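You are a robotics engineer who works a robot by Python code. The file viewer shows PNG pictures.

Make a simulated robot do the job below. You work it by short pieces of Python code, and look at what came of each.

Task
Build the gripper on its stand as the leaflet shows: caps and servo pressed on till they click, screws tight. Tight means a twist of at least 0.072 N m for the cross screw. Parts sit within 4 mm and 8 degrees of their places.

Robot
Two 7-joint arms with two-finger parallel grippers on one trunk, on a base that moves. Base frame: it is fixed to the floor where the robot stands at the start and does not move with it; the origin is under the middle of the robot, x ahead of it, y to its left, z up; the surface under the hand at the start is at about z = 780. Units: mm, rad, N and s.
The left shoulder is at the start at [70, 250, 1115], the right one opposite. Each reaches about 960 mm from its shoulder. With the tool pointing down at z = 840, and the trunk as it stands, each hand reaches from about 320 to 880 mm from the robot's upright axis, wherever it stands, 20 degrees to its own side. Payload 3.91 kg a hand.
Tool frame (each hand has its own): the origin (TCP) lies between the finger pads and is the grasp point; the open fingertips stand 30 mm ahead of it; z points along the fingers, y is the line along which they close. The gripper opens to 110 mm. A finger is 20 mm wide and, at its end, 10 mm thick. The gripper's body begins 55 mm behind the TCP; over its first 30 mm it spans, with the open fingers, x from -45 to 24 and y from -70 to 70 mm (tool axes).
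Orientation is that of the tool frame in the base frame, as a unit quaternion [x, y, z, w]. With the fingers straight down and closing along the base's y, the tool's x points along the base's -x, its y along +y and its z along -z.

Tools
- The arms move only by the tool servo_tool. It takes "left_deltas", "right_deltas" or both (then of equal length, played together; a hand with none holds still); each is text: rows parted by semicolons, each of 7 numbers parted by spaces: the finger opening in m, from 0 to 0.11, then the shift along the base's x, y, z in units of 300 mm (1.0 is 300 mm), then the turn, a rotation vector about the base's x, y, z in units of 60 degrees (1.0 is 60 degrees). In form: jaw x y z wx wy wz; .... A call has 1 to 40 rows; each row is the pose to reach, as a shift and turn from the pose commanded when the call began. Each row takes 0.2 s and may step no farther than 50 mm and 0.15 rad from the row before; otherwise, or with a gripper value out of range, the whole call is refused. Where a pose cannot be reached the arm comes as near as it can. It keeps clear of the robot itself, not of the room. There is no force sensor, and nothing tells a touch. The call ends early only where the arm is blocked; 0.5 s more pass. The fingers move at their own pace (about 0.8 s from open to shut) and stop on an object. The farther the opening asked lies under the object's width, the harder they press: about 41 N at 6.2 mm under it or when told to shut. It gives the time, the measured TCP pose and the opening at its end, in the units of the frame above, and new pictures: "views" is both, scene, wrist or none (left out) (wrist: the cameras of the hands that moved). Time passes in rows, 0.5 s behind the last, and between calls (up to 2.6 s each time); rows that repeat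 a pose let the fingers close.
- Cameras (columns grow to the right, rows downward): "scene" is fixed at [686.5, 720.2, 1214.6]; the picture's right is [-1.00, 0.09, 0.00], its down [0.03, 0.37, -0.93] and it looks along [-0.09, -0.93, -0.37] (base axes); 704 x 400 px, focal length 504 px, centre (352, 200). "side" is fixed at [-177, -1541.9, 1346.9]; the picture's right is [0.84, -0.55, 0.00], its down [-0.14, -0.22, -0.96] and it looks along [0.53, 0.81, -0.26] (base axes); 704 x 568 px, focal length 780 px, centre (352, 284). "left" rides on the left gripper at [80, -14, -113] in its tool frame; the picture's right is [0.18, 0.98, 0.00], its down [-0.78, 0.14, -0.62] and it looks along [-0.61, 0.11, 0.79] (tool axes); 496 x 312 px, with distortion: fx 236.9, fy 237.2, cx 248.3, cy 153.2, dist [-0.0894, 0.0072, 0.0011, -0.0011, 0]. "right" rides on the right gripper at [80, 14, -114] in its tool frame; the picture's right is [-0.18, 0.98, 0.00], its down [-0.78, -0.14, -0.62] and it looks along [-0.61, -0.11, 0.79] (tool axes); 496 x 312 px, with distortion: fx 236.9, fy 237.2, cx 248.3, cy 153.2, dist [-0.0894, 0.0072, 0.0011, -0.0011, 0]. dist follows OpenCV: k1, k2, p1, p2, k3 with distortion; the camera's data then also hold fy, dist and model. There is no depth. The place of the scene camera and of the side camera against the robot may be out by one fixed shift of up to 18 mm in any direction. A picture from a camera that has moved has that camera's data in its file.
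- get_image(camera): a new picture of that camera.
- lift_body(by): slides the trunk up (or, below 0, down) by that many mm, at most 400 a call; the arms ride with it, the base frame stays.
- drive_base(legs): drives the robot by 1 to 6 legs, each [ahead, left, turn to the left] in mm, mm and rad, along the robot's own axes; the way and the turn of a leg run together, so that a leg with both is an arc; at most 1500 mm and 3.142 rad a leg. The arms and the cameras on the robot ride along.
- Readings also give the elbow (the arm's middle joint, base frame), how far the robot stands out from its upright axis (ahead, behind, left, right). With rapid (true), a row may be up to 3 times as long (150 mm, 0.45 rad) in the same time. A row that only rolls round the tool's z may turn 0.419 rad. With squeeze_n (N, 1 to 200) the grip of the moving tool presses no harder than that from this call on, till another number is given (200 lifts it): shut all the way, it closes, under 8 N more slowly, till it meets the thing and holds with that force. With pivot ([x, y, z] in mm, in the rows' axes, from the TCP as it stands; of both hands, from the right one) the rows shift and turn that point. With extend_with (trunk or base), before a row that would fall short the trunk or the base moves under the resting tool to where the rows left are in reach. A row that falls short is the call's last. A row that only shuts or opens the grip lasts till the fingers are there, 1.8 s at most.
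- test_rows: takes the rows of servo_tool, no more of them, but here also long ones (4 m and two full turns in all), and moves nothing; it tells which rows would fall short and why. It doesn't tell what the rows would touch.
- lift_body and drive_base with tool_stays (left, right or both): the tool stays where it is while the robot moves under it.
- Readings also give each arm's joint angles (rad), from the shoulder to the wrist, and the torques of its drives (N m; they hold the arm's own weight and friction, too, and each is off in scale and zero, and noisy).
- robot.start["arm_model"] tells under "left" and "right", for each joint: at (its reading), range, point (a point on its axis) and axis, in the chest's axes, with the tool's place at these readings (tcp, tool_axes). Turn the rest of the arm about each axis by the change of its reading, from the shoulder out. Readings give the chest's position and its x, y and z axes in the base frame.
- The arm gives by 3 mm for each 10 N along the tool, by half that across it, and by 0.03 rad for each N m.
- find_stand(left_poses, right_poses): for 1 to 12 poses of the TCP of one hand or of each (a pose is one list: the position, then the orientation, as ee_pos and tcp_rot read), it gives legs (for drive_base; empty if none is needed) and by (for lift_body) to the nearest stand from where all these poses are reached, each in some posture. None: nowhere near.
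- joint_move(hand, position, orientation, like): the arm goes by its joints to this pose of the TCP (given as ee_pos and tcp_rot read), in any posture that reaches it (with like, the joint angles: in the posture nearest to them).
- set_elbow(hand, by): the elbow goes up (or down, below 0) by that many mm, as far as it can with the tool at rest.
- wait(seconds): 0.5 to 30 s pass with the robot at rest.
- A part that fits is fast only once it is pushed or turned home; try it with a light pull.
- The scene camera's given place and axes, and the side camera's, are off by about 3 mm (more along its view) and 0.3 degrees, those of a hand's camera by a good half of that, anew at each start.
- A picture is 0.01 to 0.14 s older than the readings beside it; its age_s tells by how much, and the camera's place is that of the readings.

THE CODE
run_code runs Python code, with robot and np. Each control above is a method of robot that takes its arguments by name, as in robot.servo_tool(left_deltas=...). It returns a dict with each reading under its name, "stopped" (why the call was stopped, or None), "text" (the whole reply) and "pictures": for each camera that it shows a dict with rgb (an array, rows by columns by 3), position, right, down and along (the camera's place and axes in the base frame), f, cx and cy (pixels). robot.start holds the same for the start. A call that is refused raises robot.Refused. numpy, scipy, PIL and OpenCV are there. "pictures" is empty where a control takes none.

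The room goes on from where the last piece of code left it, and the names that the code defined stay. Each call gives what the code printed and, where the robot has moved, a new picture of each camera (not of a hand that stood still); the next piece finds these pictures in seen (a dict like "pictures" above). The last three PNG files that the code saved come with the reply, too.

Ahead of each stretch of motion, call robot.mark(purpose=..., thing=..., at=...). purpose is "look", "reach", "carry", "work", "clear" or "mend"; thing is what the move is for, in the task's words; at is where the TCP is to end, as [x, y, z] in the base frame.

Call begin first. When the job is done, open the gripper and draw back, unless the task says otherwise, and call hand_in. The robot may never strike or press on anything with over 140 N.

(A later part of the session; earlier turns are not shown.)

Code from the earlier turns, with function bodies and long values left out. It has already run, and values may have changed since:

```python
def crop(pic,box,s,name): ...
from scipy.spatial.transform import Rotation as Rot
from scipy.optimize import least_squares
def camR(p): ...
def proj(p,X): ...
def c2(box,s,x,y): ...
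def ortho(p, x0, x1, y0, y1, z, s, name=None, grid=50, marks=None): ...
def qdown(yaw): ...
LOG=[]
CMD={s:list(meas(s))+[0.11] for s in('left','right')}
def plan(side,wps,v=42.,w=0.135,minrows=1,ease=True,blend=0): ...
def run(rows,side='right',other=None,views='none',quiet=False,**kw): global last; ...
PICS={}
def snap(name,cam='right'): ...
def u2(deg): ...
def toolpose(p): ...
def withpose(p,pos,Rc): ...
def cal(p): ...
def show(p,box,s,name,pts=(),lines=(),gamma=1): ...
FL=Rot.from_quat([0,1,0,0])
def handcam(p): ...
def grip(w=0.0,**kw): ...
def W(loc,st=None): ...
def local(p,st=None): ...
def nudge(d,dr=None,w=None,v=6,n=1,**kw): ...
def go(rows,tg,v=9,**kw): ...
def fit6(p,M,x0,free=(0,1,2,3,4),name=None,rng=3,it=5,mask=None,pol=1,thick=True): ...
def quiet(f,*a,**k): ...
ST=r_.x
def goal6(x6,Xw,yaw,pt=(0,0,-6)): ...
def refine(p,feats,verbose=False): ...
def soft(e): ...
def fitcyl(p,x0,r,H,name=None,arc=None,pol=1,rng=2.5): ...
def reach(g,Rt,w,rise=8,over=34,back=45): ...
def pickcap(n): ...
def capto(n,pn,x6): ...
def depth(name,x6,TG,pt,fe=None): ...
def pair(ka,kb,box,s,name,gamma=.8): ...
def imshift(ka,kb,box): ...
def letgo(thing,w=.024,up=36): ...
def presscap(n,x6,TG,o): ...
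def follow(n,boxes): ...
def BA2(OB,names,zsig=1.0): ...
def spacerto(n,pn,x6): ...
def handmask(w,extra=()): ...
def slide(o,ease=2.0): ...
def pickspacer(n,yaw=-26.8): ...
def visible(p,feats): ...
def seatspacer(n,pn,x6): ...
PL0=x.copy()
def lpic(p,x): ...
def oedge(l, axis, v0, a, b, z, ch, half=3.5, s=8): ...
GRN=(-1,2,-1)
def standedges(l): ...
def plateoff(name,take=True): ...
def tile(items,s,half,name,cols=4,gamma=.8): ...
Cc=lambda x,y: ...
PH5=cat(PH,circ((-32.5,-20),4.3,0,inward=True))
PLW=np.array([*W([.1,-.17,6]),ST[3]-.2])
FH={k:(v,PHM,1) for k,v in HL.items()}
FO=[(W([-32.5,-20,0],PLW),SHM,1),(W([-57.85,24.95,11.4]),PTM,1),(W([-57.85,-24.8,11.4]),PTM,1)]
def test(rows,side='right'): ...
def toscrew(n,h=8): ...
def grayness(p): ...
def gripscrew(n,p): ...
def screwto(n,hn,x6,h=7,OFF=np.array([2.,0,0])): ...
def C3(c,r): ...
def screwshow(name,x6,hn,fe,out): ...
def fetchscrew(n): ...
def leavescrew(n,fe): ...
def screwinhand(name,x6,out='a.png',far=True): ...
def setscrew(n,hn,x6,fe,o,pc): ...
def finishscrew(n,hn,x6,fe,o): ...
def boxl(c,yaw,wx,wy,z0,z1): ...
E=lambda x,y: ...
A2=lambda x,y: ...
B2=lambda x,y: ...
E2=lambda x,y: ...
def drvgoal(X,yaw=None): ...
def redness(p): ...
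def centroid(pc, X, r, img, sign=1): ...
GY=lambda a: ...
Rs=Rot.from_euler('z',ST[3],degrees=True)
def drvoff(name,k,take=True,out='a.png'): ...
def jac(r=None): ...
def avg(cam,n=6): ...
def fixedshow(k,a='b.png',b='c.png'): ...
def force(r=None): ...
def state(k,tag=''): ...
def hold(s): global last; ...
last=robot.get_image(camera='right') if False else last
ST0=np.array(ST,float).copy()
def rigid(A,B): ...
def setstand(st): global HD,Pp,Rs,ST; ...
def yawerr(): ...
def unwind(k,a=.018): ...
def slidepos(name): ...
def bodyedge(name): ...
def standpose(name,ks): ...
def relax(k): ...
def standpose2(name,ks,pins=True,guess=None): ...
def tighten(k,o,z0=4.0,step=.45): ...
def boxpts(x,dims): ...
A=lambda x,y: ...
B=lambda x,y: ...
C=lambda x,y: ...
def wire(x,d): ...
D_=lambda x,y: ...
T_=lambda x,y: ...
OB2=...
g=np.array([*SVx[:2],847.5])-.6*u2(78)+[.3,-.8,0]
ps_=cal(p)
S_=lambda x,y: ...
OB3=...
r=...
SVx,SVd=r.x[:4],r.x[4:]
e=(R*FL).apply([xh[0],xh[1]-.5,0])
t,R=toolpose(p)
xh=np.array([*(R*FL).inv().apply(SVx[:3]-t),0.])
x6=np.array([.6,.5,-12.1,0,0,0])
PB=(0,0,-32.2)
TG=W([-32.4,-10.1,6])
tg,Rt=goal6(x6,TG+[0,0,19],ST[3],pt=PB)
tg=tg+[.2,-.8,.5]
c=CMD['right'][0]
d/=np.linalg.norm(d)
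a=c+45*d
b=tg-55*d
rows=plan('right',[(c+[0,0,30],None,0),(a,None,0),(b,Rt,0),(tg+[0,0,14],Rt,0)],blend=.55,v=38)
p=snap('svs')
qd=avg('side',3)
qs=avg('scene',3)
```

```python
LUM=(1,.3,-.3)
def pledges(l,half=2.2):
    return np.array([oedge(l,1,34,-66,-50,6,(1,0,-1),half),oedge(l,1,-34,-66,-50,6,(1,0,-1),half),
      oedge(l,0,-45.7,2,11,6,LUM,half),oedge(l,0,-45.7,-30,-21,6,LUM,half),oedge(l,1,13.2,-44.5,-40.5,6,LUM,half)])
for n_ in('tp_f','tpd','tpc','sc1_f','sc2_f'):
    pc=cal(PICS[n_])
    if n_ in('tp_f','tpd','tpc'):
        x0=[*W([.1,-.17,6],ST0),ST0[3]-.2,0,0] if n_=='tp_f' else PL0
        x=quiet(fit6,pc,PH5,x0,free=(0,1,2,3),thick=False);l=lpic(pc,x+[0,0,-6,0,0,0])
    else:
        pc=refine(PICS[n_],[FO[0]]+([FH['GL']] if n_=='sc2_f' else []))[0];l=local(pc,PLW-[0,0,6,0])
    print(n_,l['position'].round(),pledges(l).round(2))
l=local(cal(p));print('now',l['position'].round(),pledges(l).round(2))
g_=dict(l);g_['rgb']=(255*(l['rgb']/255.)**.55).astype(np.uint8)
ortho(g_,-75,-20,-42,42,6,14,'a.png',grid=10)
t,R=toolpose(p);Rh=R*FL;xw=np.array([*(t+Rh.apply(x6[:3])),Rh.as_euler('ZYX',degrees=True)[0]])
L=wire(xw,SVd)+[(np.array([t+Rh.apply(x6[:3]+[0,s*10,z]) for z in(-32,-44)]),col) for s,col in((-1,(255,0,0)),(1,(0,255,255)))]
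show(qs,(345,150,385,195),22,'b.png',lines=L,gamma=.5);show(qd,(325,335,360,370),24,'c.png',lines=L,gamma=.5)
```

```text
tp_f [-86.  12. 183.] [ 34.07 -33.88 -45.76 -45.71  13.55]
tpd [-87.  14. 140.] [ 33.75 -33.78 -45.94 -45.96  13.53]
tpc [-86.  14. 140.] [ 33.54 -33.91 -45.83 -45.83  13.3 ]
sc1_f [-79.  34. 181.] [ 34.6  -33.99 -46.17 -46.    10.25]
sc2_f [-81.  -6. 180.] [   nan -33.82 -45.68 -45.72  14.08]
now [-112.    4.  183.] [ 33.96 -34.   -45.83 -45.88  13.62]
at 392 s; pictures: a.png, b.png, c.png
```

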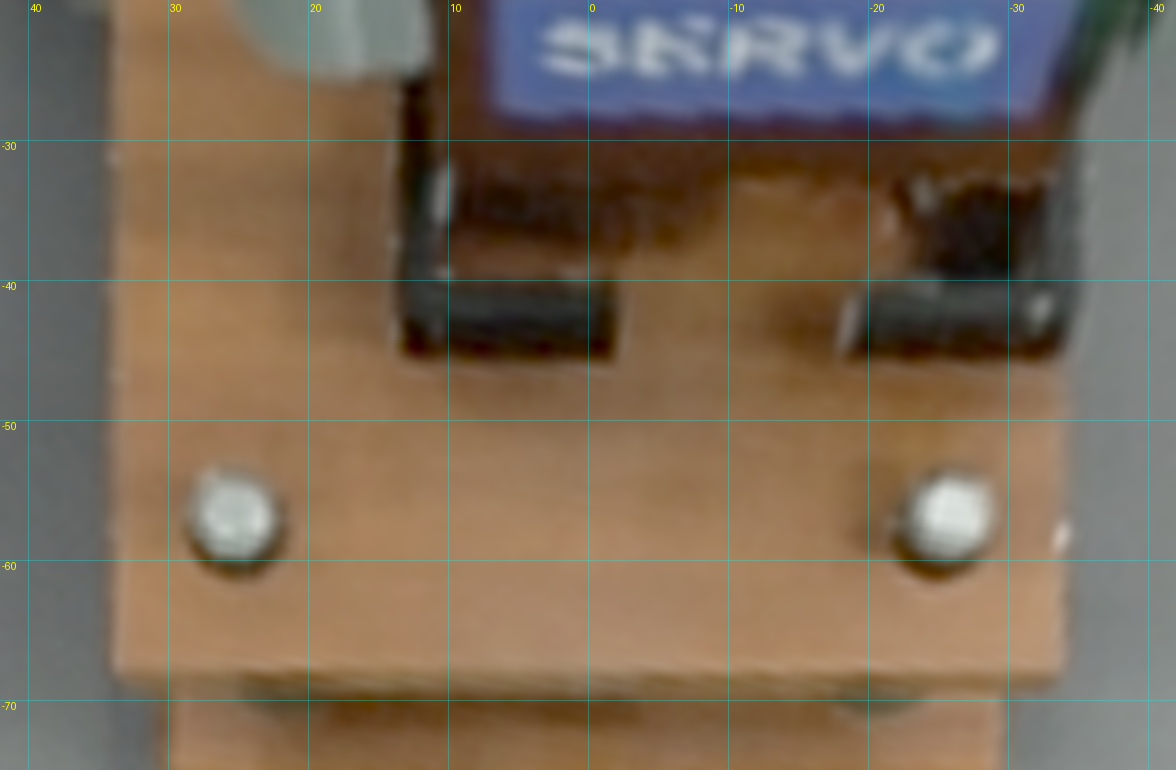

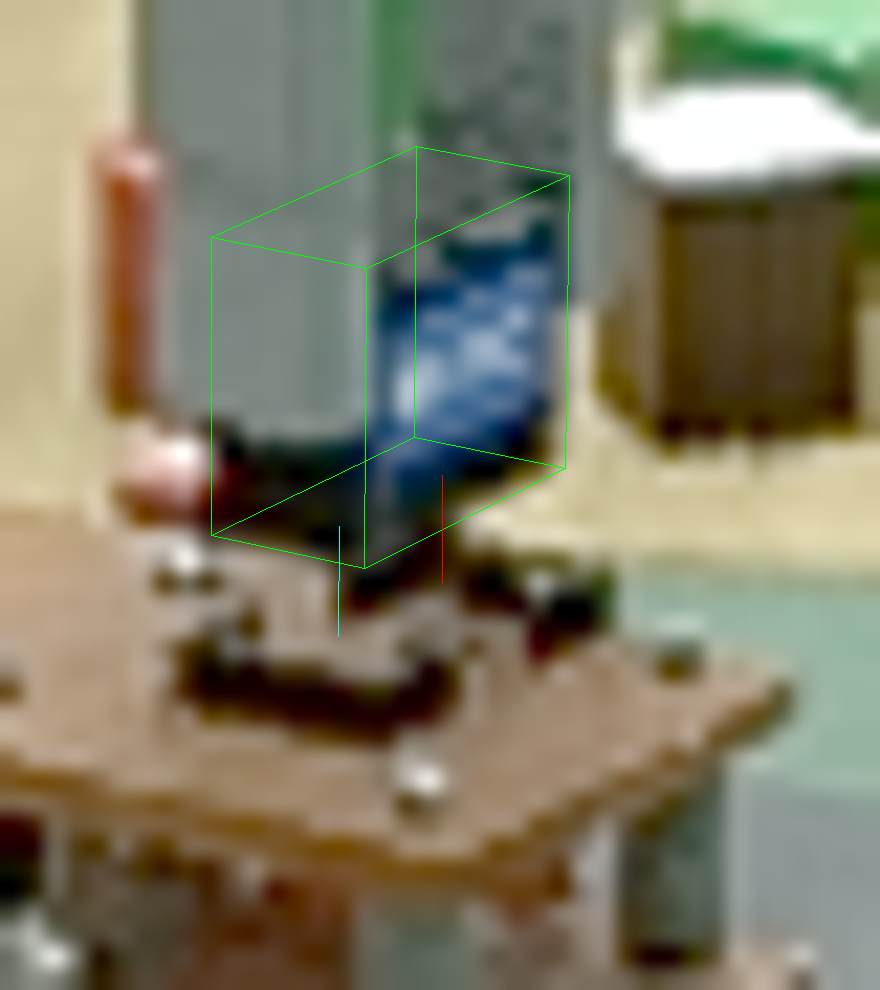

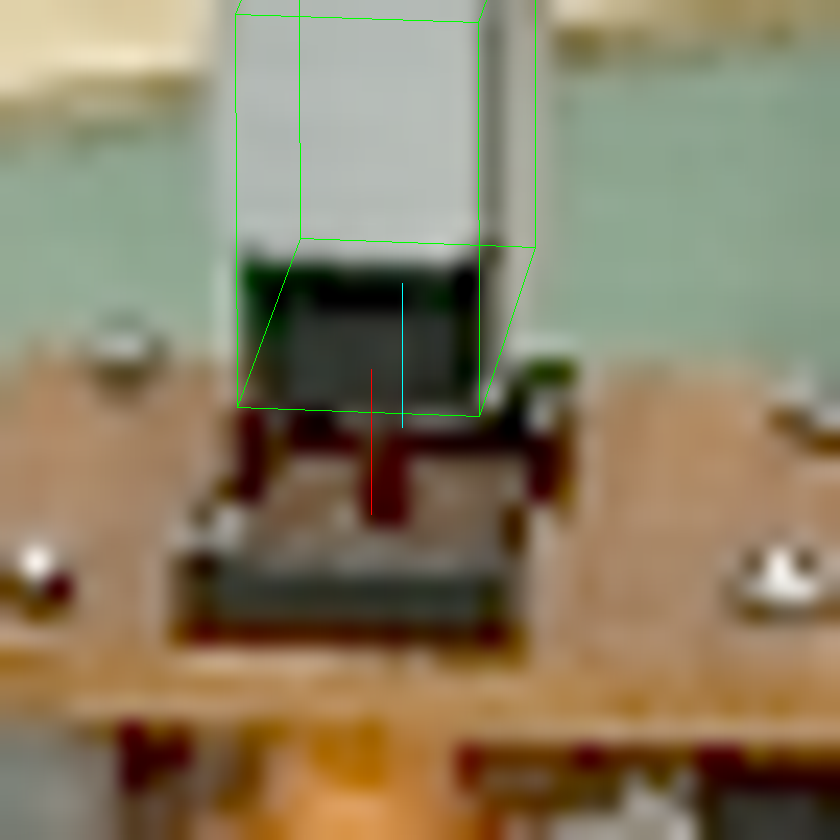

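```python
BLU=(-1,0,1)
def label(name):
    hp=handcam(PICS[name]);Rv=Rot.from_matrix(np.array([[0,0,1],[0,1,0],[-1,0,0.]]))  # view the near face as a plane
    Rv=Rot.from_euler('y',90,degrees=True);l=withpose(hp,Rv.apply(hp['position']),Rv*Rot.from_matrix(camR(hp).T))
    # rotated frame: x=z_hand, y=y_hand, z=-x_hand
    zz=9.4;return np.array([oedge(l,1,16.5,-33,-24,zz,BLU,3),oedge(l,1,-15.5,-33,-24,zz,BLU,3),oedge(l,0,-20,-12,12,zz,BLU,4),oedge(l,0,-36.5,-12,12,zz,BLU,4)])
for n_ in('svc','svs'):
    hp=handcam(PICS[n_]);print(n_,'far top',[round(oedge(hp,0,10.4,a,a+8,-12.1,(1,1,1),3),2) for a in(-14,-4,6)],'near top',[round(oedge(hp,0,-9,a,a+8,-12.1,(1,1,1),2.5),2) for a in(-14,-4,6)],'near bottom',round(oedge(hp,0,-9,-3,8,-44.2,(1,1,1),2.5),2),'label',label(n_).round(2))
def servooff(name,take=True):
    p=snap(name) if take else PICS[name];l=local(cal(p));e=pledges(l)
    sh=np.array([np.mean(e[2:4])+45.83,np.nanmean([.5*(e[0]+e[1]),.5*(e[0]+e[1]),e[4]-13.5]),0])
    t,R=toolpose(p);Rh=R*FL;o=Rs.inv().apply(t+Rh.apply(x6[:3]+PB)-ST[:3])-sh-[-32.5,-10,6]
    print(name,'edges',e.round(2),'servo-bracket (local)',o,'ypr',(Rs.inv()*Rh).as_euler('ZYX',degrees=True),'label',label(name).round(2),'cmd-act',p['cmd'][0]-t)
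    return Rs.apply(o)
o=servooff('svs',False)
```

```text
svc far top [nan, np.float64(10.63), np.float64(10.7)] near top [np.float64(-9.08), np.float64(-8.85), np.float64(-8.84)] near bottom -11.17 label [ 16.77 -15.53 -18.32 -34.82]
svs far top [np.float64(10.63), np.float64(10.62), np.float64(10.64)] near top [np.float64(-9.16), np.float64(-9.54), np.float64(-8.8)] near bottom -9.08 label [ 16.72 -15.12 -18.46 -34.97]
svs edges [ 33.96 -34.   -45.83 -45.88  13.62] servo-bracket (local) [ 0.48 -0.14 18.84] ypr [-0.09  0.14 -0.3 ] label [ 16.72 -15.12 -18.46 -34.97] cmd-act [-0.3  -0.67  0.66]
at 392 s; pictures: none, as the robot has not moved
```

```python
x6=np.array([.85,.6,-12.1,0,0,0]);o=servooff('svs',False)
c=CMD['right'][0];R=CMD['right'][1];e=soft(-o);dz=o[2]-9.2
run([(c+[e[0],e[1],-dz*f],R,0) for f in(.35,.75,1)],quiet=True)
o=servooff('sv_a')
if np.hypot(*o[:2])>.55:
    nudge(soft([-o[0],-o[1],0]),quiet=True);o=servooff('sv_b')
tau0=np.array(last['right_joint torques'])
c=CMD['right'][0];e=soft(-o)*.7;dz=o[2]-5.6
run([(c+[e[0],e[1],-dz*f],R,0) for f in(.3,.65,1)],quiet=True)
o=servooff('sv_in');print('F',force());crop(PICS['sv_in'],(200,50,300,150),10,'a.png')
```

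```text
svs edges [ 33.96 -34.   -45.83 -45.88  13.62] servo-bracket (local) [ 0.73 -0.04 18.84] ypr [-0.09  0.14 -0.3 ] label [ 16.72 -15.12 -18.46 -34.97] cmd-act [-0.3  -0.67  0.66]
sv_a edges [ 34.24 -33.85 -45.31 -45.49  13.83] servo-bracket (local) [-0.68  0.21  9.55] ypr [-0.18  0.18 -0.27] label [ 16.75 -15.08 -18.38 -34.73] cmd-act [-0.1  -1.38  0.31]
sv_b edges [ 34.27 -33.98 -45.34 -45.5   13.82] servo-bracket (local) [0.03 0.6  9.99] ypr [-0.12  0.2  -0.31] label [ 16.73 -15.12 -18.36 -34.85] cmd-act [-0.72 -1.49 -0.13]
sv_in edges [ 34.77 -33.34 -45.36 -45.41  14.5 ] servo-bracket (local) [0.11 0.87 9.  ] ypr [-0.09 -0.15 -0.13] label [ 16.71 -15.09 -18.35 -34.83] cmd-act [-1.18 -2.28 -3.52]
F [ 0.04 -0.69  9.92]
at 394 s; pictures: scene, right, side, a.png
```

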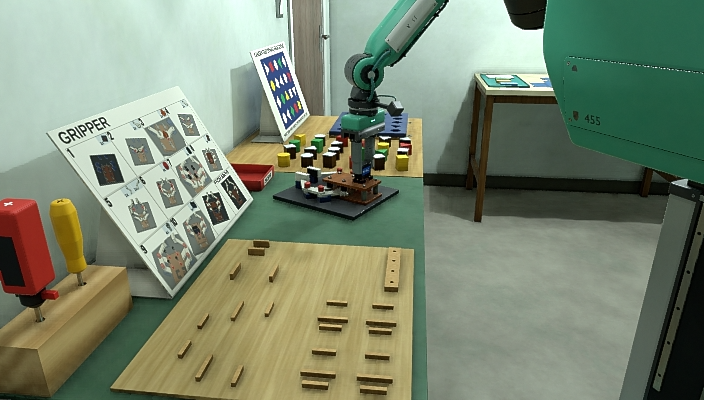

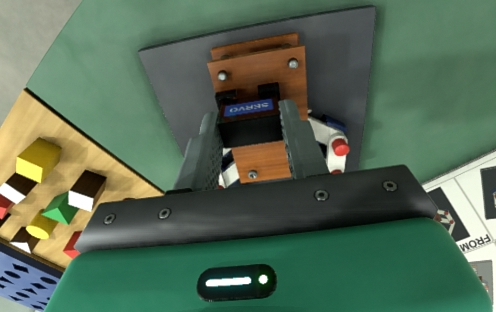

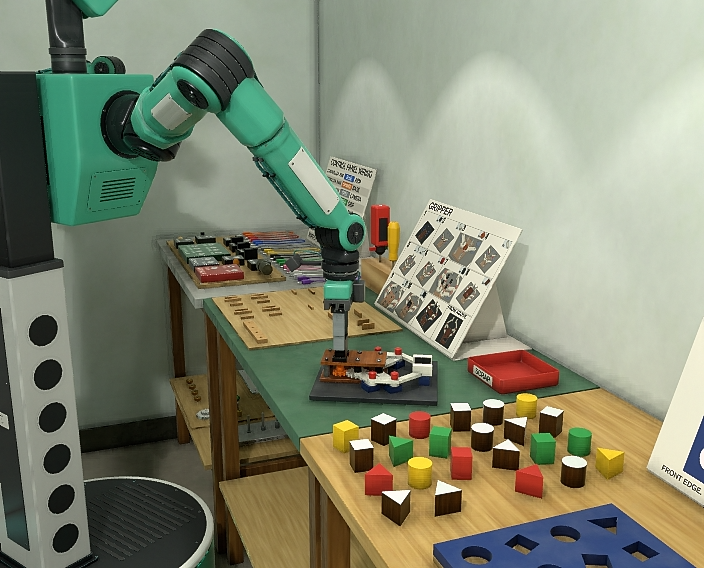

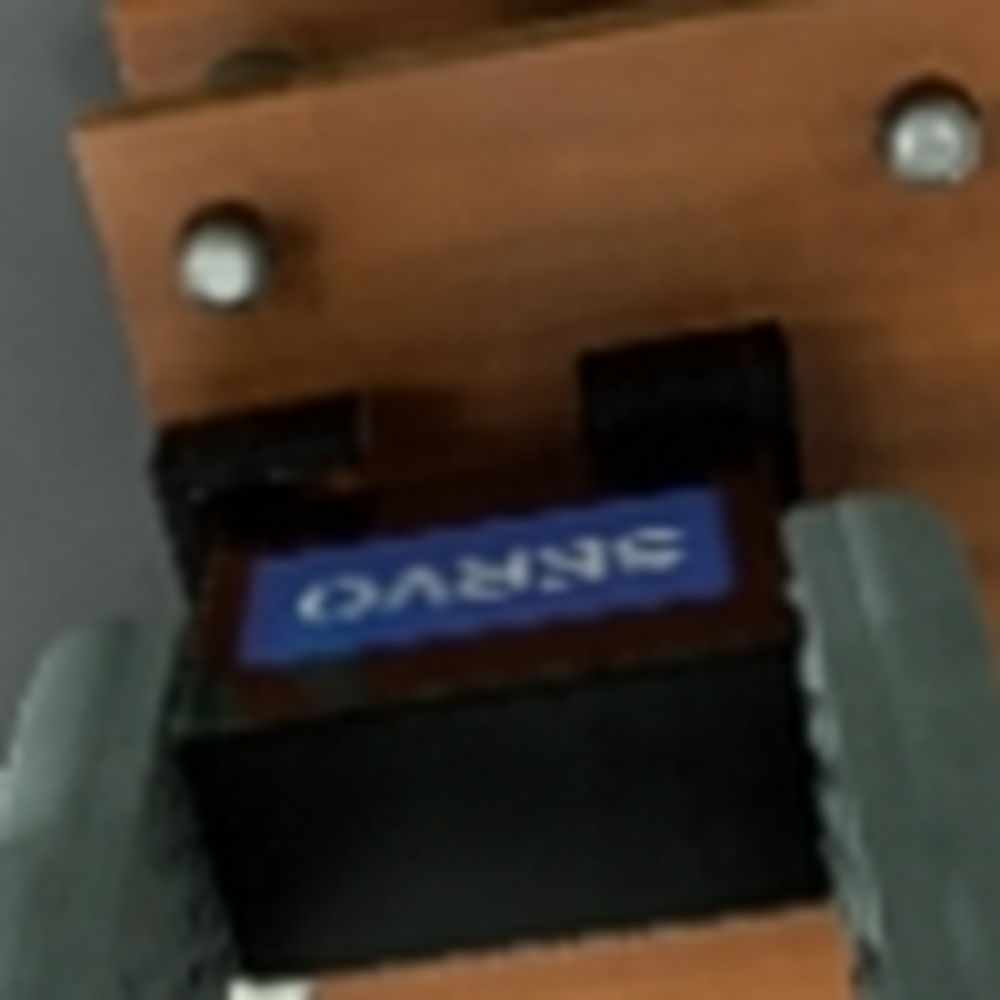

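```python
robot.mark(purpose='mend',thing='servo',at=(CMD['right'][0]-[0,0,5]).tolist())
c=CMD['right'][0];R=CMD['right'][1];e=Rs.apply([0,-.65,0])
run([(c+e*.3+[0,0,2.4],R,0),(c+e+[0,0,3.6],R,0)],quiet=True)
o=servooff('sv_m');print('F',force())
if np.hypot(*o[:2])<.5:
    c=CMD['right'][0];e=soft(-o)*.7
    run([(c+[e[0],e[1],-d],R,0) for d in(1.1,2.3,3.4)],quiet=True)
    o=servooff('sv_n');print('F',force())
crop(snap('sv_x'),(200,50,300,150),10,'a.png')
```

```text
sv_m edges [ 34.03 -33.93 -45.88 -46.05  13.72] servo-bracket (local) [-0.14 -0.7   7.9 ] ypr [-0.1   0.21 -0.18] label [ 16.74 -15.01 -18.36 -34.83] cmd-act [ 0.25 -1.4   1.17]
F [ 0.1   1.21 -0.91]
at 395 s; pictures: scene, side, a.png
```

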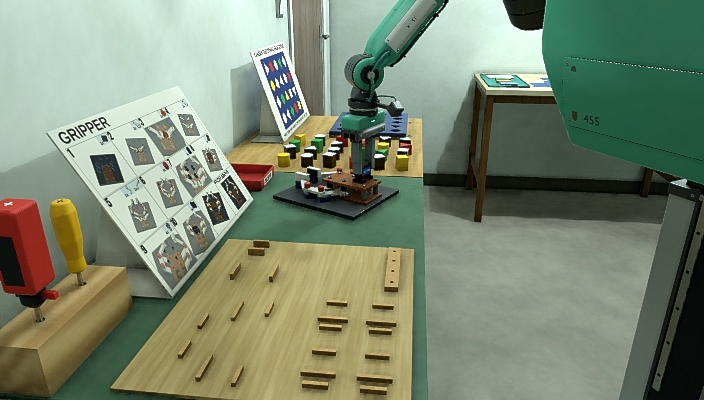

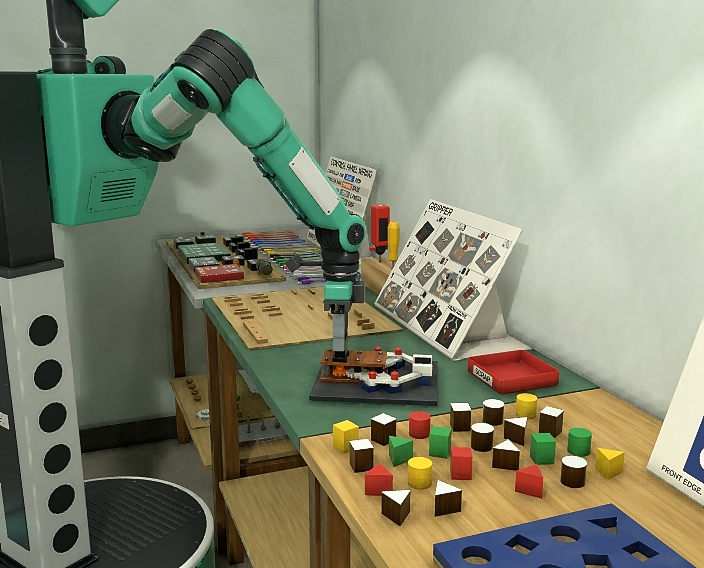

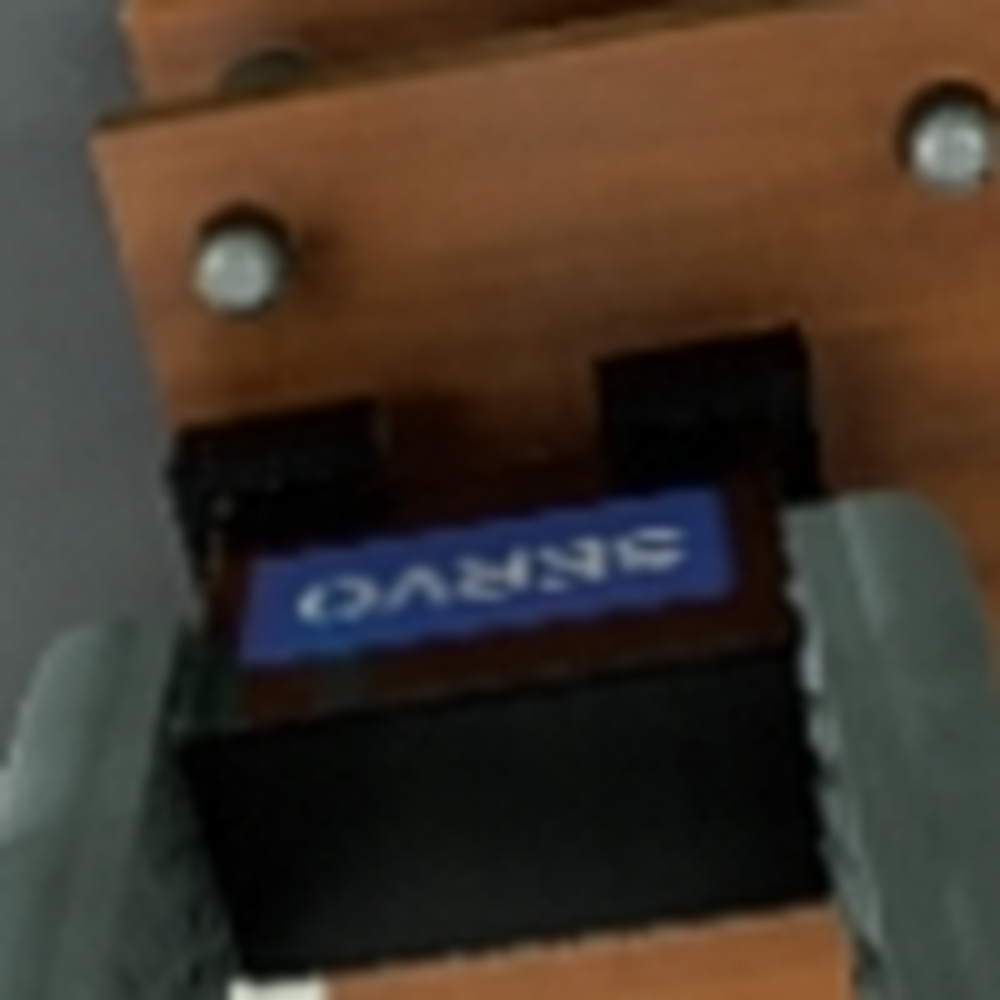

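```python
robot.mark(purpose='carry',thing='servo',at=(CMD['right'][0]-[0,0,8]).tolist())
c=CMD['right'][0];R=CMD['right'][1];e=Rs.apply([.05,.2,0])
run([(c+e+[0,0,-d],R,0) for d in(1.1,2.3,3.6)],quiet=True)
o=servooff('sv_n');print('F',force());crop(PICS['sv_n'],(200,50,300,150),10,'a.png')
```

```text
sv_n edges [ 33.37 -34.73 -45.04 -45.1   12.58] servo-bracket (local) [-0.17 -0.97  5.68] ypr [-0.12  0.14 -0.26] label [ 16.69 -15.08 -18.35    nan] cmd-act [ 0.47  0.06 -0.21]
F [ 0.27  0.2  -1.16]
at 396 s; pictures: scene, right, side, a.png
```

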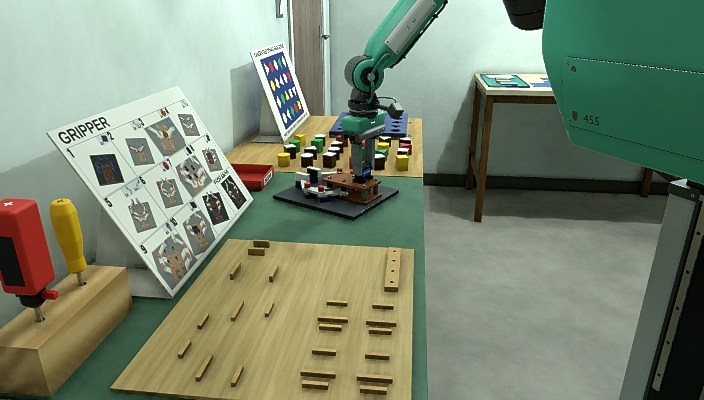

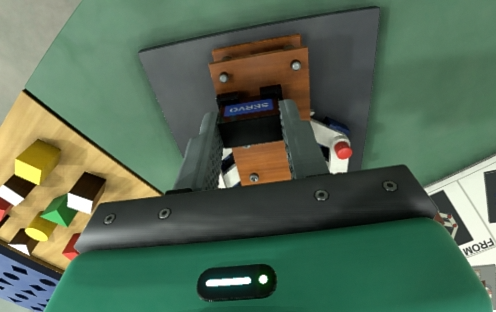

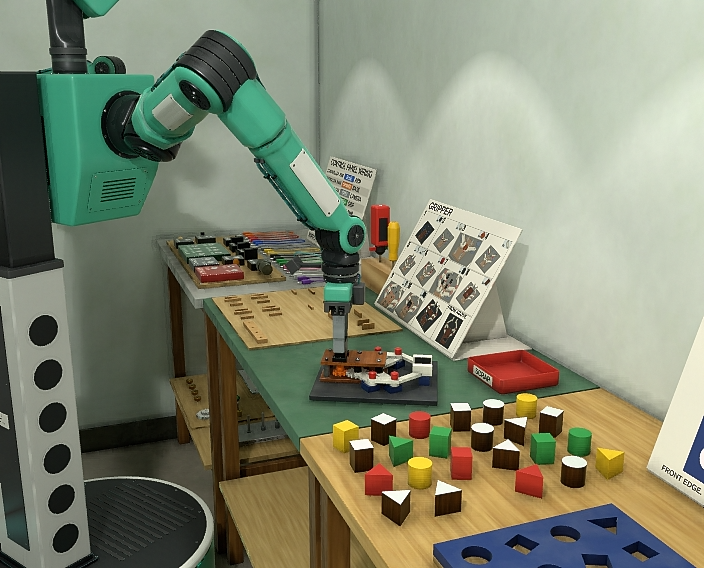

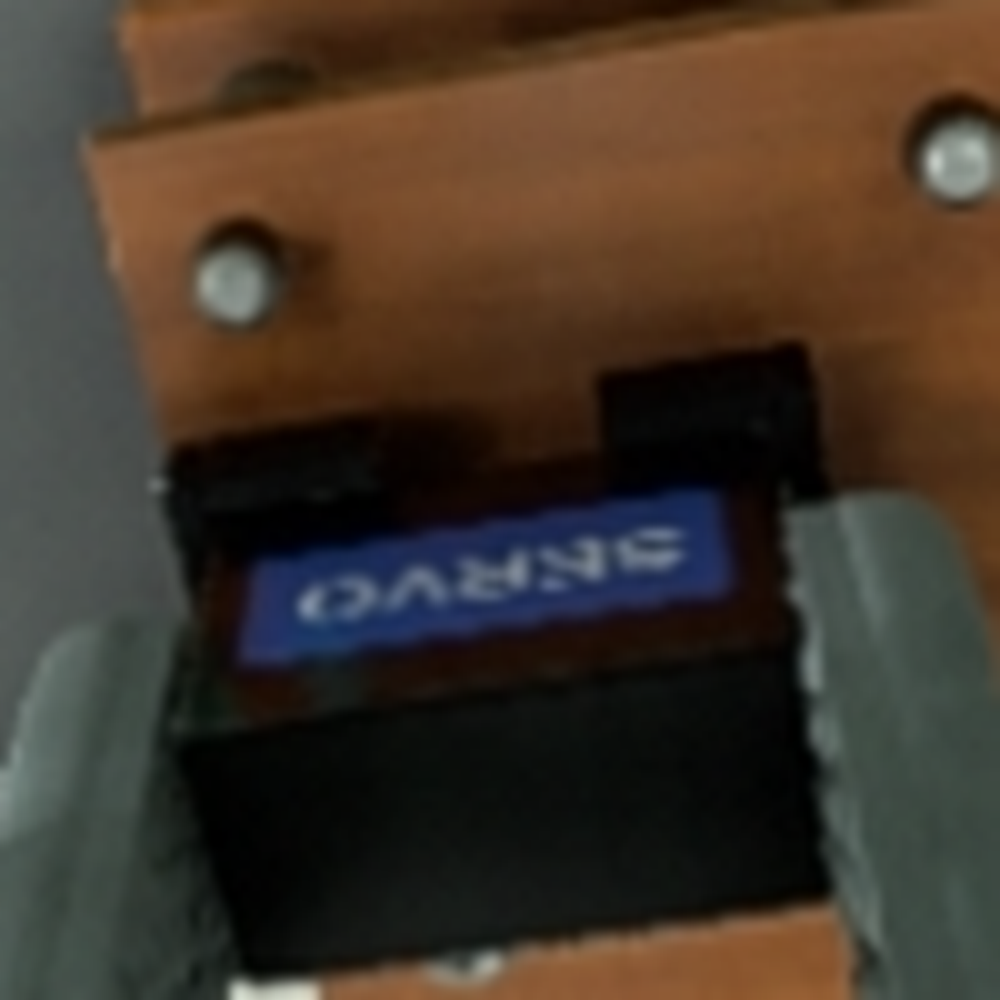

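```python
robot.mark(purpose='work',thing='servo',at=(CMD['right'][0]-[0,0,5]).tolist())
c=CMD['right'][0];R=CMD['right'][1];e=Rs.apply([.05,.35,0])
run([(c+e+[0,0,-d],R,0) for d in(1.2,2.6,4)],quiet=True)
o=servooff('sv_o');print('F',force())
def svz(name):
    # height of the hand over the plate from the picture's scale (plate width)
    l=local(cal(PICS[name]));e=pledges(l);t,R=toolpose(PICS[name]);return l['position'][2]
crop(avg('side',2),(320,335,365,385),18,'a.png')
```

```text
sv_o edges [ 34.29 -33.79 -45.24 -45.4   13.9 ] servo-bracket (local) [-0.17 -0.08  2.39] ypr [-0.05  0.15 -0.17] label [   nan -15.26 -18.28 -34.8 ] cmd-act [-0.28 -1.31 -0.91]
F [-0.58  1.31  4.36]
at 397 s; pictures: scene, side, a.png
```

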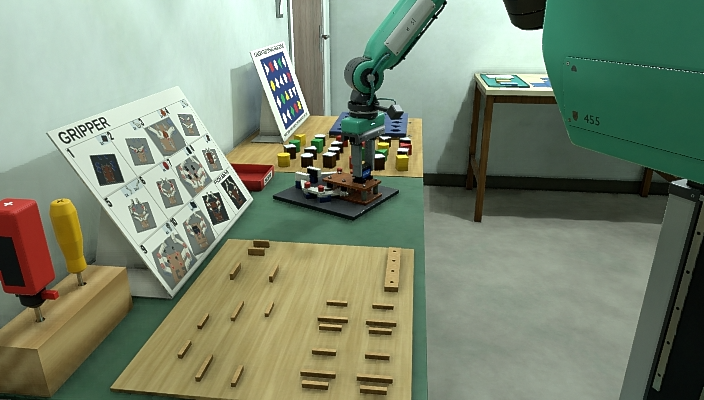

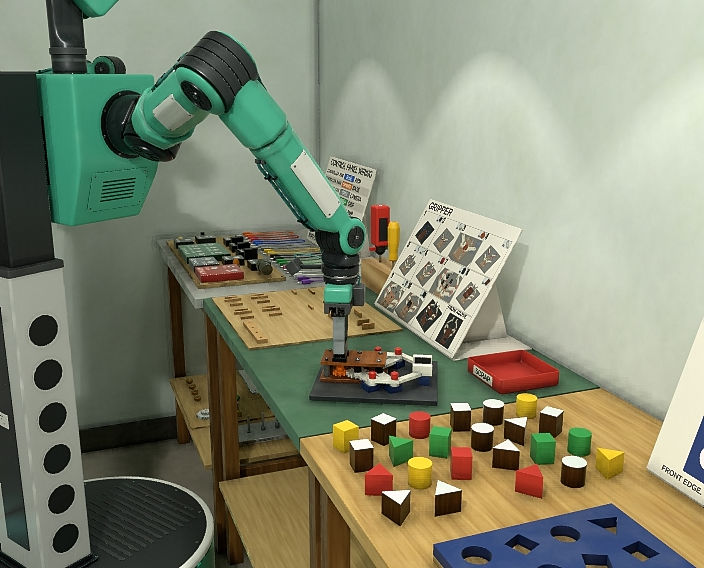

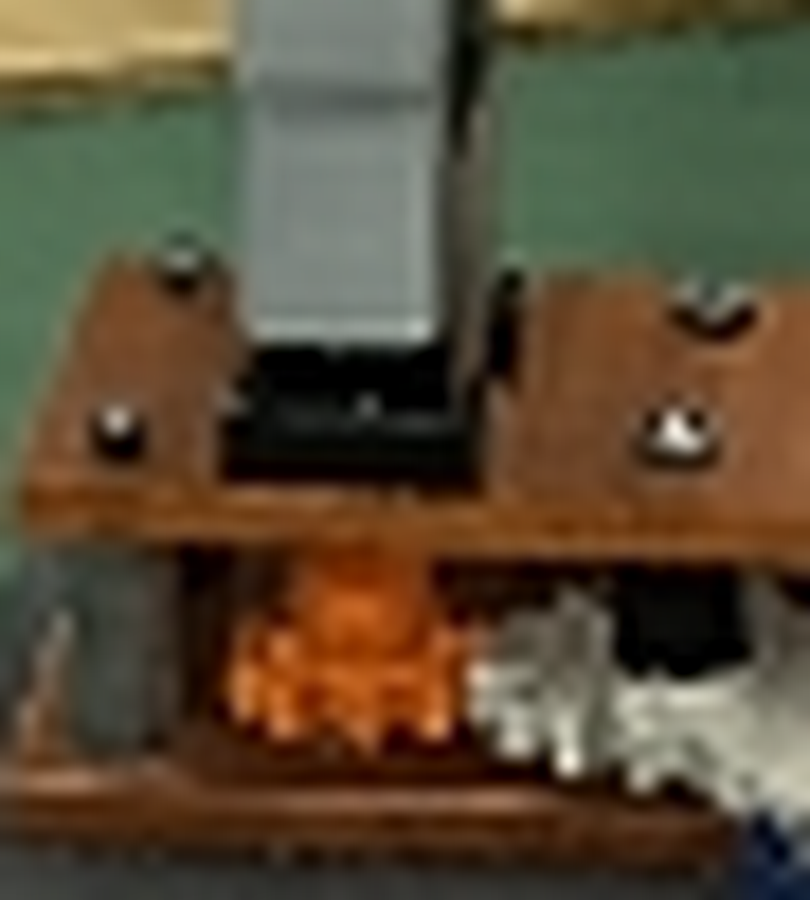

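```python
def svheight(name):
    p=PICS[name];l=local(cal(p));w=oedge(l,1,98.3,-70,-30,-32,GRN)-oedge(l,1,-97.8,-70,-30,-32,GRN)
    dz=-(w/196.5-1)*(l['position'][2]+32);t,R=toolpose(p);lb=label(name)
    return round(t[2]+dz+x6[2]+PB[2]-ST[2]-6,2),round(np.nanmean(lb[2:]+[18.35,34.83]),2)
for n_ in('sv_a','sv_b','sv_in','sv_m','sv_n','sv_o'):print(n_,svheight(n_))
c=CMD['right'][0];R=CMD['right'][1]
run([(c+[0,0,-d],R,0) for d in(1.5,3.2,5,6.8,8.5)],quiet=True)
o=servooff('sv_p');print('F',force(),svheight('sv_p'));crop(avg('side',2),(320,335,365,385),18,'a.png')
```

```text
sv_a (np.float64(8.66), np.float64(0.04))
sv_b (np.float64(8.73), np.float64(-0.01))
sv_in (np.float64(8.42), np.float64(0.0))
sv_m (np.float64(7.37), np.float64(-0.0))
sv_n (np.float64(4.77), np.float64(0.0))
sv_o (np.float64(1.63), np.float64(0.05))
sv_p edges [ 34.   -34.2  -45.4  -45.5   13.45] servo-bracket (local) [-0.88 -0.2   1.93] ypr [-0.06  0.19 -0.17] label [ 16.62 -15.26 -18.29 -34.83] cmd-act [ 0.68 -1.43 -8.96]
F [-2.16 -0.9  25.35] (np.float64(0.81), np.float64(0.03))
at 398 s; pictures: scene, side, a.png
```

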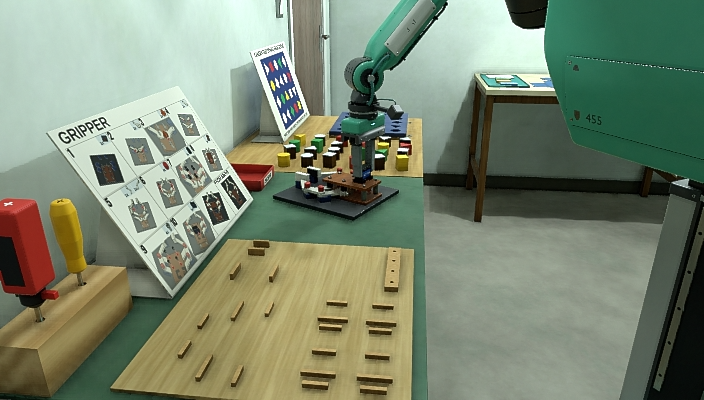

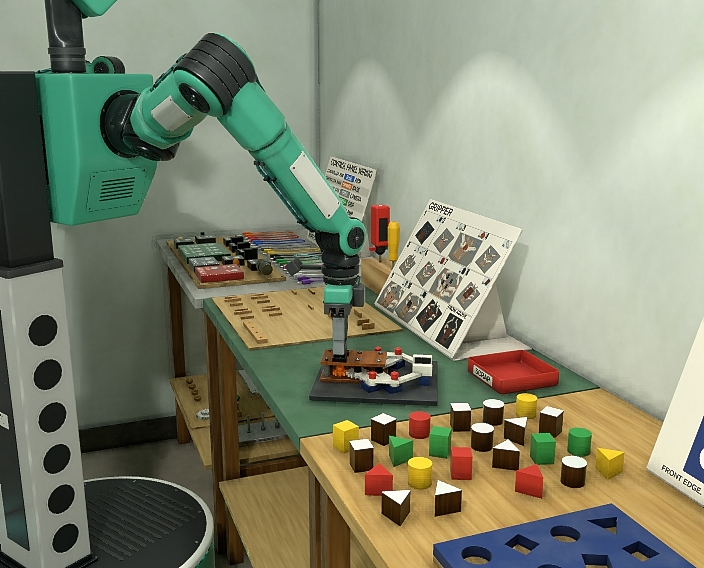

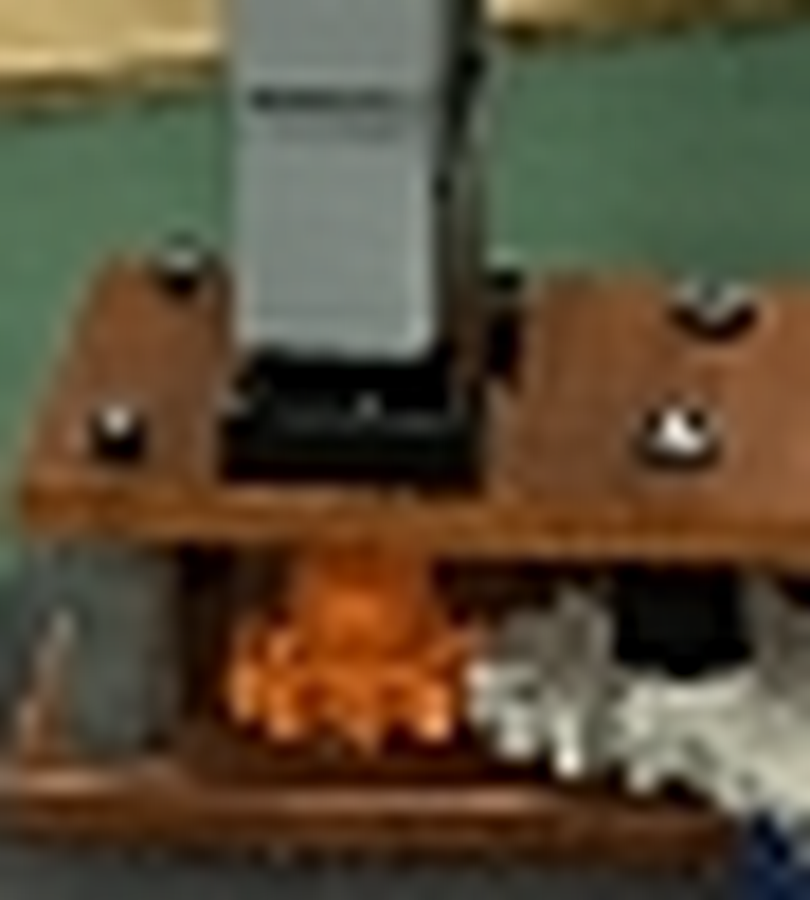

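```python
print(CMD['right'])
print(force())
```

```text
[array([ 558.82, -375.59,  870.32]), Rotation.from_matrix(array([[-0.78,  0.63,  0.  ],
                            [ 0.63,  0.78,  0.  ],
                            [ 0.  ,  0.  , -1.  ]])), 0]
[-2.16 -0.9  25.35]
at 398 s; pictures: none, as the robot has not moved
```

```python
robot.mark(purpose='work',thing='servo',at=(CMD['right'][0]+[0,0,3]).tolist())
nudge([0,0,-4],v=2)
print(force())
servooff('sv_p2');print(svheight('sv_p2'))
```

```text
t=398.7 right at [ 558.3 -374.   878.7] err [-0.52  1.59 12.38] rot err(mrad) [-0.5  4.4 -1.8] w 38.9 q [ 1.01  2.12 -1.9   2.   -1.63  0.72 -2.26] tau [-5.97  3.01 -0.5   0.88  0.12 -0.61  0.06]
[-1.68 -1.49 32.01]
sv_p2 edges [ 33.97 -34.23 -45.42 -45.59  13.46] servo-bracket (local) [-0.85 -0.22  1.9 ] ypr [-0.07  0.12 -0.23] label [ 16.65 -15.22 -18.23 -34.84] cmd-act [  0.72  -1.49 -12.93]
(np.float64(0.85), np.float64(0.06))
at 399 s; pictures: scene, side
```

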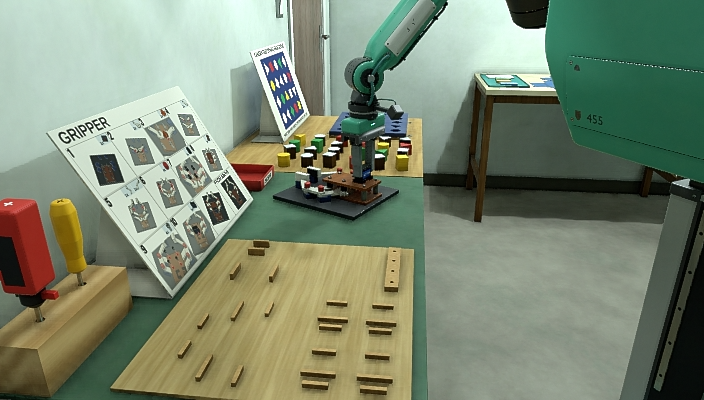

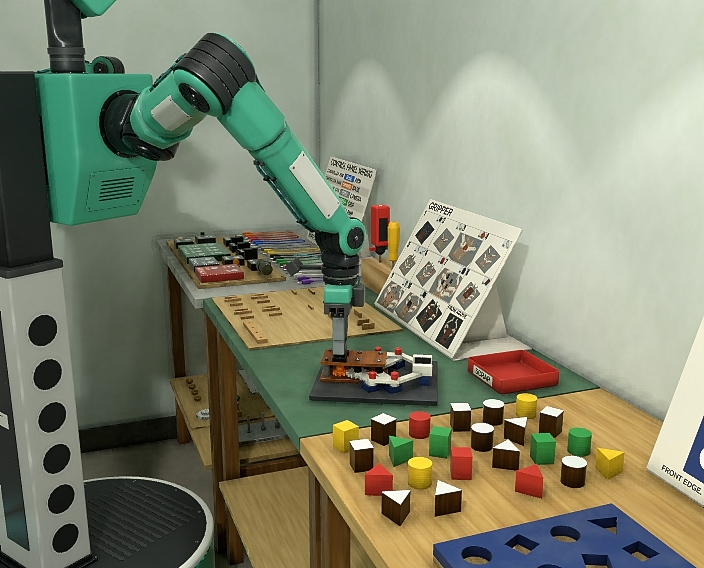

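```python
a=avg('side',8); b=avg('scene',8)
crop(a,(315,335,395,392),10,'sd.png')
crop(b,(320,150,400,210),10,'sc.png')
crop(PICS['sv_p2'],(0,0,496,312),2,'hand.png')
```

```text
at 399 s; pictures: sd.png, sc.png, hand.png
```

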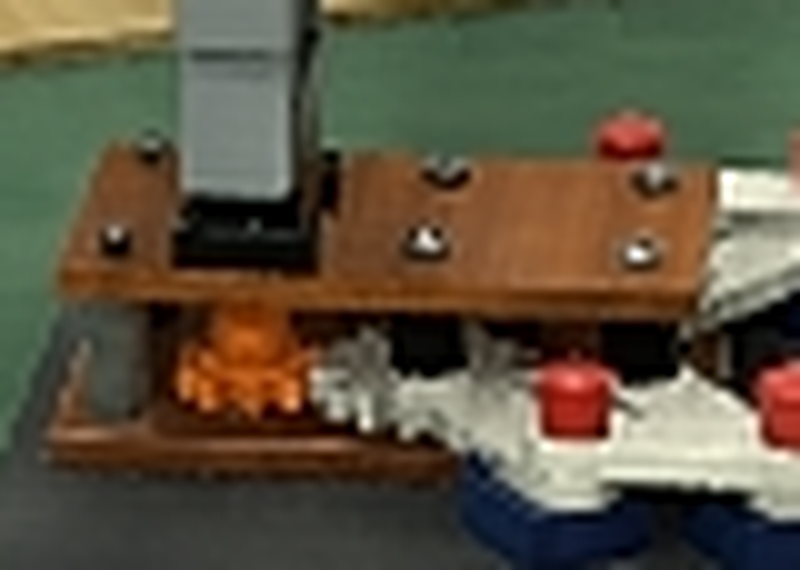

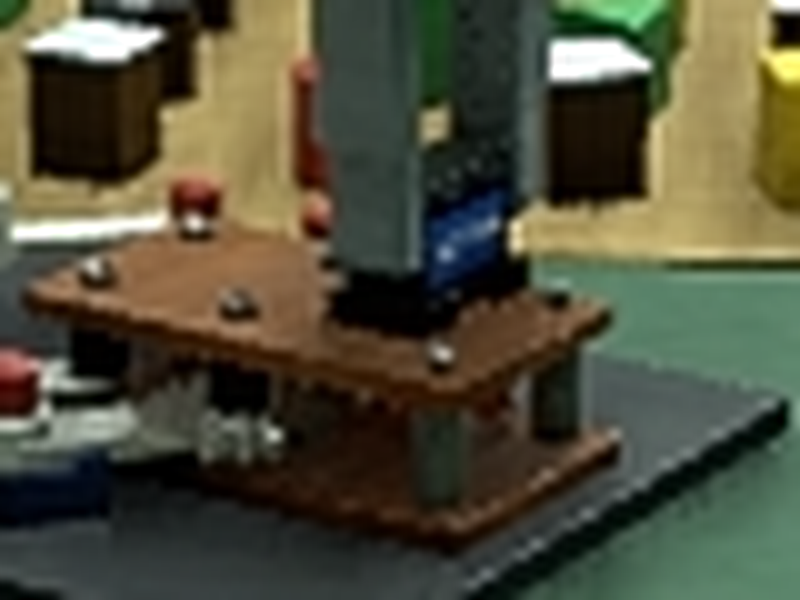

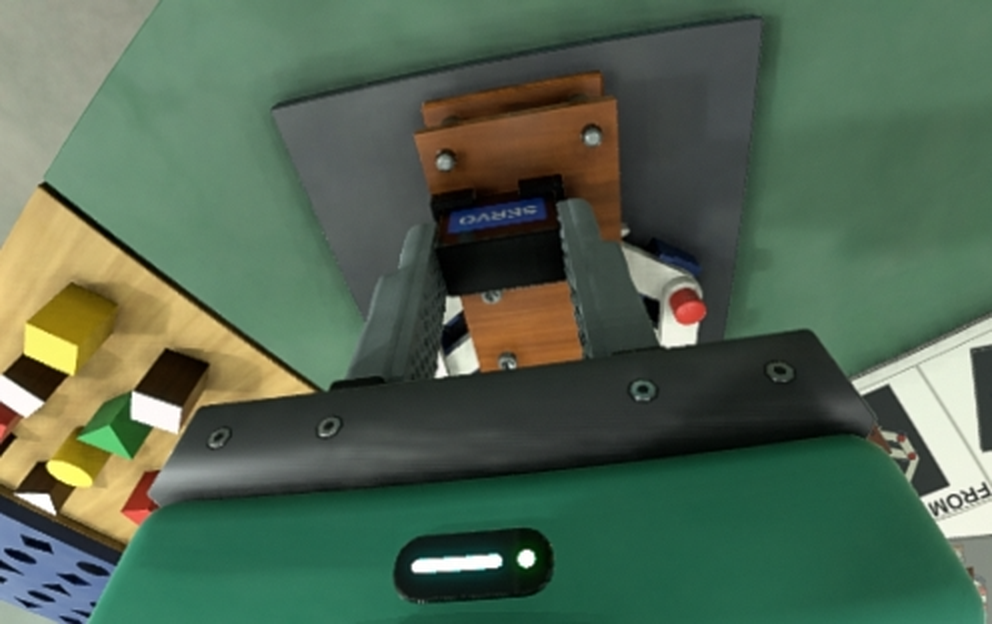

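```python
for L in LOG[-14:]:
    s,c,p,R,tau,w=L
    print(s,c[0].round(2),'err',(p-c[0]).round(2),(1000*(R*c[1].inv()).as_rotvec()).round(1),np.array(tau),w)
print(tau0)
print([k for k in PICS][-12:])
for k in [k for k in PICS][-10:]:
    try: servooff(k,take=False);print('   ',svheight(k))
    except Exception as e: print(k,e)
```

```text
right [1021.53  156.31  961.  ] err [-0.03  1.29 -1.  ] [0.6 6.  2.4] [28.65  2.58  8.07  1.22  0.06 -0.09 -0.09] 59.7
right [1021.53  156.31 1053.  ] err [ 0.27  0.39 -0.6 ] [0.6 6.  0.5] [29.02  0.41  7.96  0.76  0.02  0.03 -0.06] 59.7
right [ 779.98 -131.19  847.5 ] err [ 0.62 -0.01 -1.  ] [-3.5  4.4 -0. ] [10.5  11.33  7.88  0.92 -0.1  -0.06  0.01] 56.1
right [ 779.55 -128.95  847.5 ] err [ 0.05 -1.15 -1.  ] [-1.6  4.2 -0. ] [10.39 11.57  8.1   1.51  0.06  0.   -0.05] 46.2
right [ 779.55 -128.95  847.5 ] err [-0.45  0.95  0.1 ] [-3.5  4.4 -0. ] [11.29 10.81  8.33  1.39 -0.09  0.    0.01] 38.9
right [ 558.99 -375.29  896.85] err [ 1.31  0.69 -0.95] [-2.4  5.1 -1.8] [-5.62 11.84  5.9  -0.63 -0.07 -0.1   0.03] 38.9
right [ 558.74 -375.07  887.21] err [-0.24  1.27 -0.11] [-1.8  7.  -3.7] [-5.44 12.02  6.08 -0.26 -0.07  0.01  0.01] 38.9
right [ 558.92 -375.33  887.21] err [0.38 2.03 0.09] [-1.8  7.  -3.7] [-4.25 11.6   5.91 -0.77 -0.02  0.05  0.01] 38.9
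right [ 558.81 -375.45  882.82] err [0.09 2.35 4.28] [-4.4 -0.5 -1.8] [-5.67  9.    3.58 -0.12  0.14  0.01 -0.1 ] 38.9
right [ 558.4  -375.96  886.42] err [ 0.3   1.96 -0.62] [-0.5  4.4 -1.8] [-5.23 12.47  6.13 -1.55 -0.28  0.13  0.  ] 38.9
right [ 558.56 -375.83  882.82] err [-0.46 -0.17  1.08] [-0.5  4.4 -1.8] [-5.26 12.24  6.04 -1.1   0.01  0.1  -0.05] 38.9
right [ 558.82 -375.59  878.82] err [0.78 1.69 0.68] [-0.5  4.4 -1.8] [-4.48 11.65  5.06 -1.73 -0.31 -0.11 -0.01] 38.9
right [ 558.82 -375.59  870.32] err [-0.52  1.49  8.38] [ 1.3  3.8 -1.8] [-5.48  4.73  1.37 -0.3   0.08 -0.75 -0.05] 38.9
right [ 558.82 -375.59  866.32] err [-0.52  1.59 12.38] [-0.5  4.4 -1.8] [-5.97  3.01 -0.5   0.88  0.12 -0.61  0.06] 38.9
[-4.25 11.6   5.91 -0.77 -0.02  0.05  0.01]
['sve', 'svc', 'svs', 'sv_a', 'sv_b', 'sv_in', 'sv_m', 'sv_x', 'sv_n', 'sv_o', 'sv_p', 'sv_p2']
svs edges [ 33.96 -34.   -45.83 -45.88  13.62] servo-bracket (local) [ 0.73 -0.04 18.84] ypr [-0.09  0.14 -0.3 ] label [ 16.72 -15.12 -18.46 -34.97] cmd-act [-0.3  -0.67  0.66]
    (np.float64(18.1), np.float64(-0.12))
sv_a edges [ 34.24 -33.85 -45.31 -45.49  13.83] servo-bracket (local) [-0.68  0.21  9.55] ypr [-0.18  0.18 -0.27] label [ 16.75 -15.08 -18.38 -34.73] cmd-act [-0.1  -1.38  0.31]
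    (np.float64(8.66), np.float64(0.04))
sv_b edges [ 34.27 -33.98 -45.34 -45.5   13.82] servo-bracket (local) [0.03 0.6  9.99] ypr [-0.12  0.2  -0.31] label [ 16.73 -15.12 -18.36 -34.85] cmd-act [-0.72 -1.49 -0.13]
    (np.float64(8.73), np.float64(-0.01))
sv_in edges [ 34.77 -33.34 -45.36 -45.41  14.5 ] servo-bracket (local) [0.11 0.87 9.  ] ypr [-0.09 -0.15 -0.13] label [ 16.71 -15.09 -18.35 -34.83] cmd-act [-1.18 -2.28 -3.52]
    (np.float64(8.42), np.float64(0.0))
sv_m edges [ 34.03 -33.93 -45.88 -46.05  13.72] servo-bracket (local) [-0.14 -0.7   7.9 ] ypr [-0.1   0.21 -0.18] label [ 16.74 -15.01 -18.36 -34.83] cmd-act [ 0.25 -1.4   1.17]
    (np.float64(7.37), np.float64(-0.0))
sv_x edges [ 34.02 -33.93 -45.87 -46.06  13.72] servo-bracket (local) [-0.14 -0.7   7.9 ] ypr [-0.1   0.21 -0.18] label [ 16.76 -15.02 -18.35 -34.82] cmd-act [ 0.25 -1.4   1.17]
    (np.float64(7.36), np.float64(0.0))
sv_n edges [ 33.37 -34.73 -45.04 -45.1   12.58] servo-bracket (local) [-0.17 -0.97  5.68] ypr [-0.12  0.14 -0.26] label [ 16.69 -15.08 -18.35    nan] cmd-act [ 0.47  0.06 -0.21]
    (np.float64(4.77), np.float64(0.0))
sv_o edges [ 34.29 -33.79 -45.24 -45.4   13.9 ] servo-bracket (local) [-0.17 -0.08  2.39] ypr [-0.05  0.15 -0.17] label [   nan -15.26 -18.28 -34.8 ] cmd-act [-0.28 -1.31 -0.91]
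    (np.float64(1.63), np.float64(0.05))
sv_p edges [ 34.   -34.2  -45.4  -45.5   13.45] servo-bracket (local) [-0.88 -0.2   1.93] ypr [-0.06  0.19 -0.17] label [ 16.62 -15.26 -18.29 -34.83] cmd-act [ 0.68 -1.43 -8.96]
    (np.float64(0.81), np.float64(0.03))
sv_p2 edges [ 33.97 -34.23 -45.42 -45.59  13.46] servo-bracket (local) [-0.85 -0.22  1.9 ] ypr [-0.07  0.12 -0.23] label [ 16.65 -15.22 -18.23 -34.84] cmd-act [  0.72  -1.49 -12.93]
    (np.float64(0.85), np.float64(0.06))
at 399 s; pictures: none, as the robot has not moved
```

```python
c=CMD['right'][0].copy()
robot.mark(purpose='work',thing='servo',at=[c[0],c[1],881.0])
run(plan('right',[([c[0],c[1],878.0],None,0),([c[0],c[1],881.6],None,0)],v=4))
print(force())
servooff('sv_pull');print(svheight('sv_pull'))
```

```text
t=400.1 right at [ 558.3 -374.1  878.7] err [-0.52  1.49 -2.9 ] rot err(mrad) [ 1.3  3.8 -1.8] w 38.9 q [ 1.    2.13 -1.89  2.01 -1.63  0.72 -2.25] tau [-4.1  14.57  9.15 -1.9  -0.36 -0.21 -0.09]
[ -0.94   1.45 -10.97]
sv_pull edges [ 34.01 -34.18 -45.44 -45.57  13.51] servo-bracket (local) [-0.82 -0.24  1.92] ypr [-0.06  0.19 -0.16] label [ 16.7  -15.33 -18.21 -34.86] cmd-act [ 0.68 -1.4   2.33]
(np.float64(0.86), np.float64(0.06))
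at 400 s; pictures: scene, side
```

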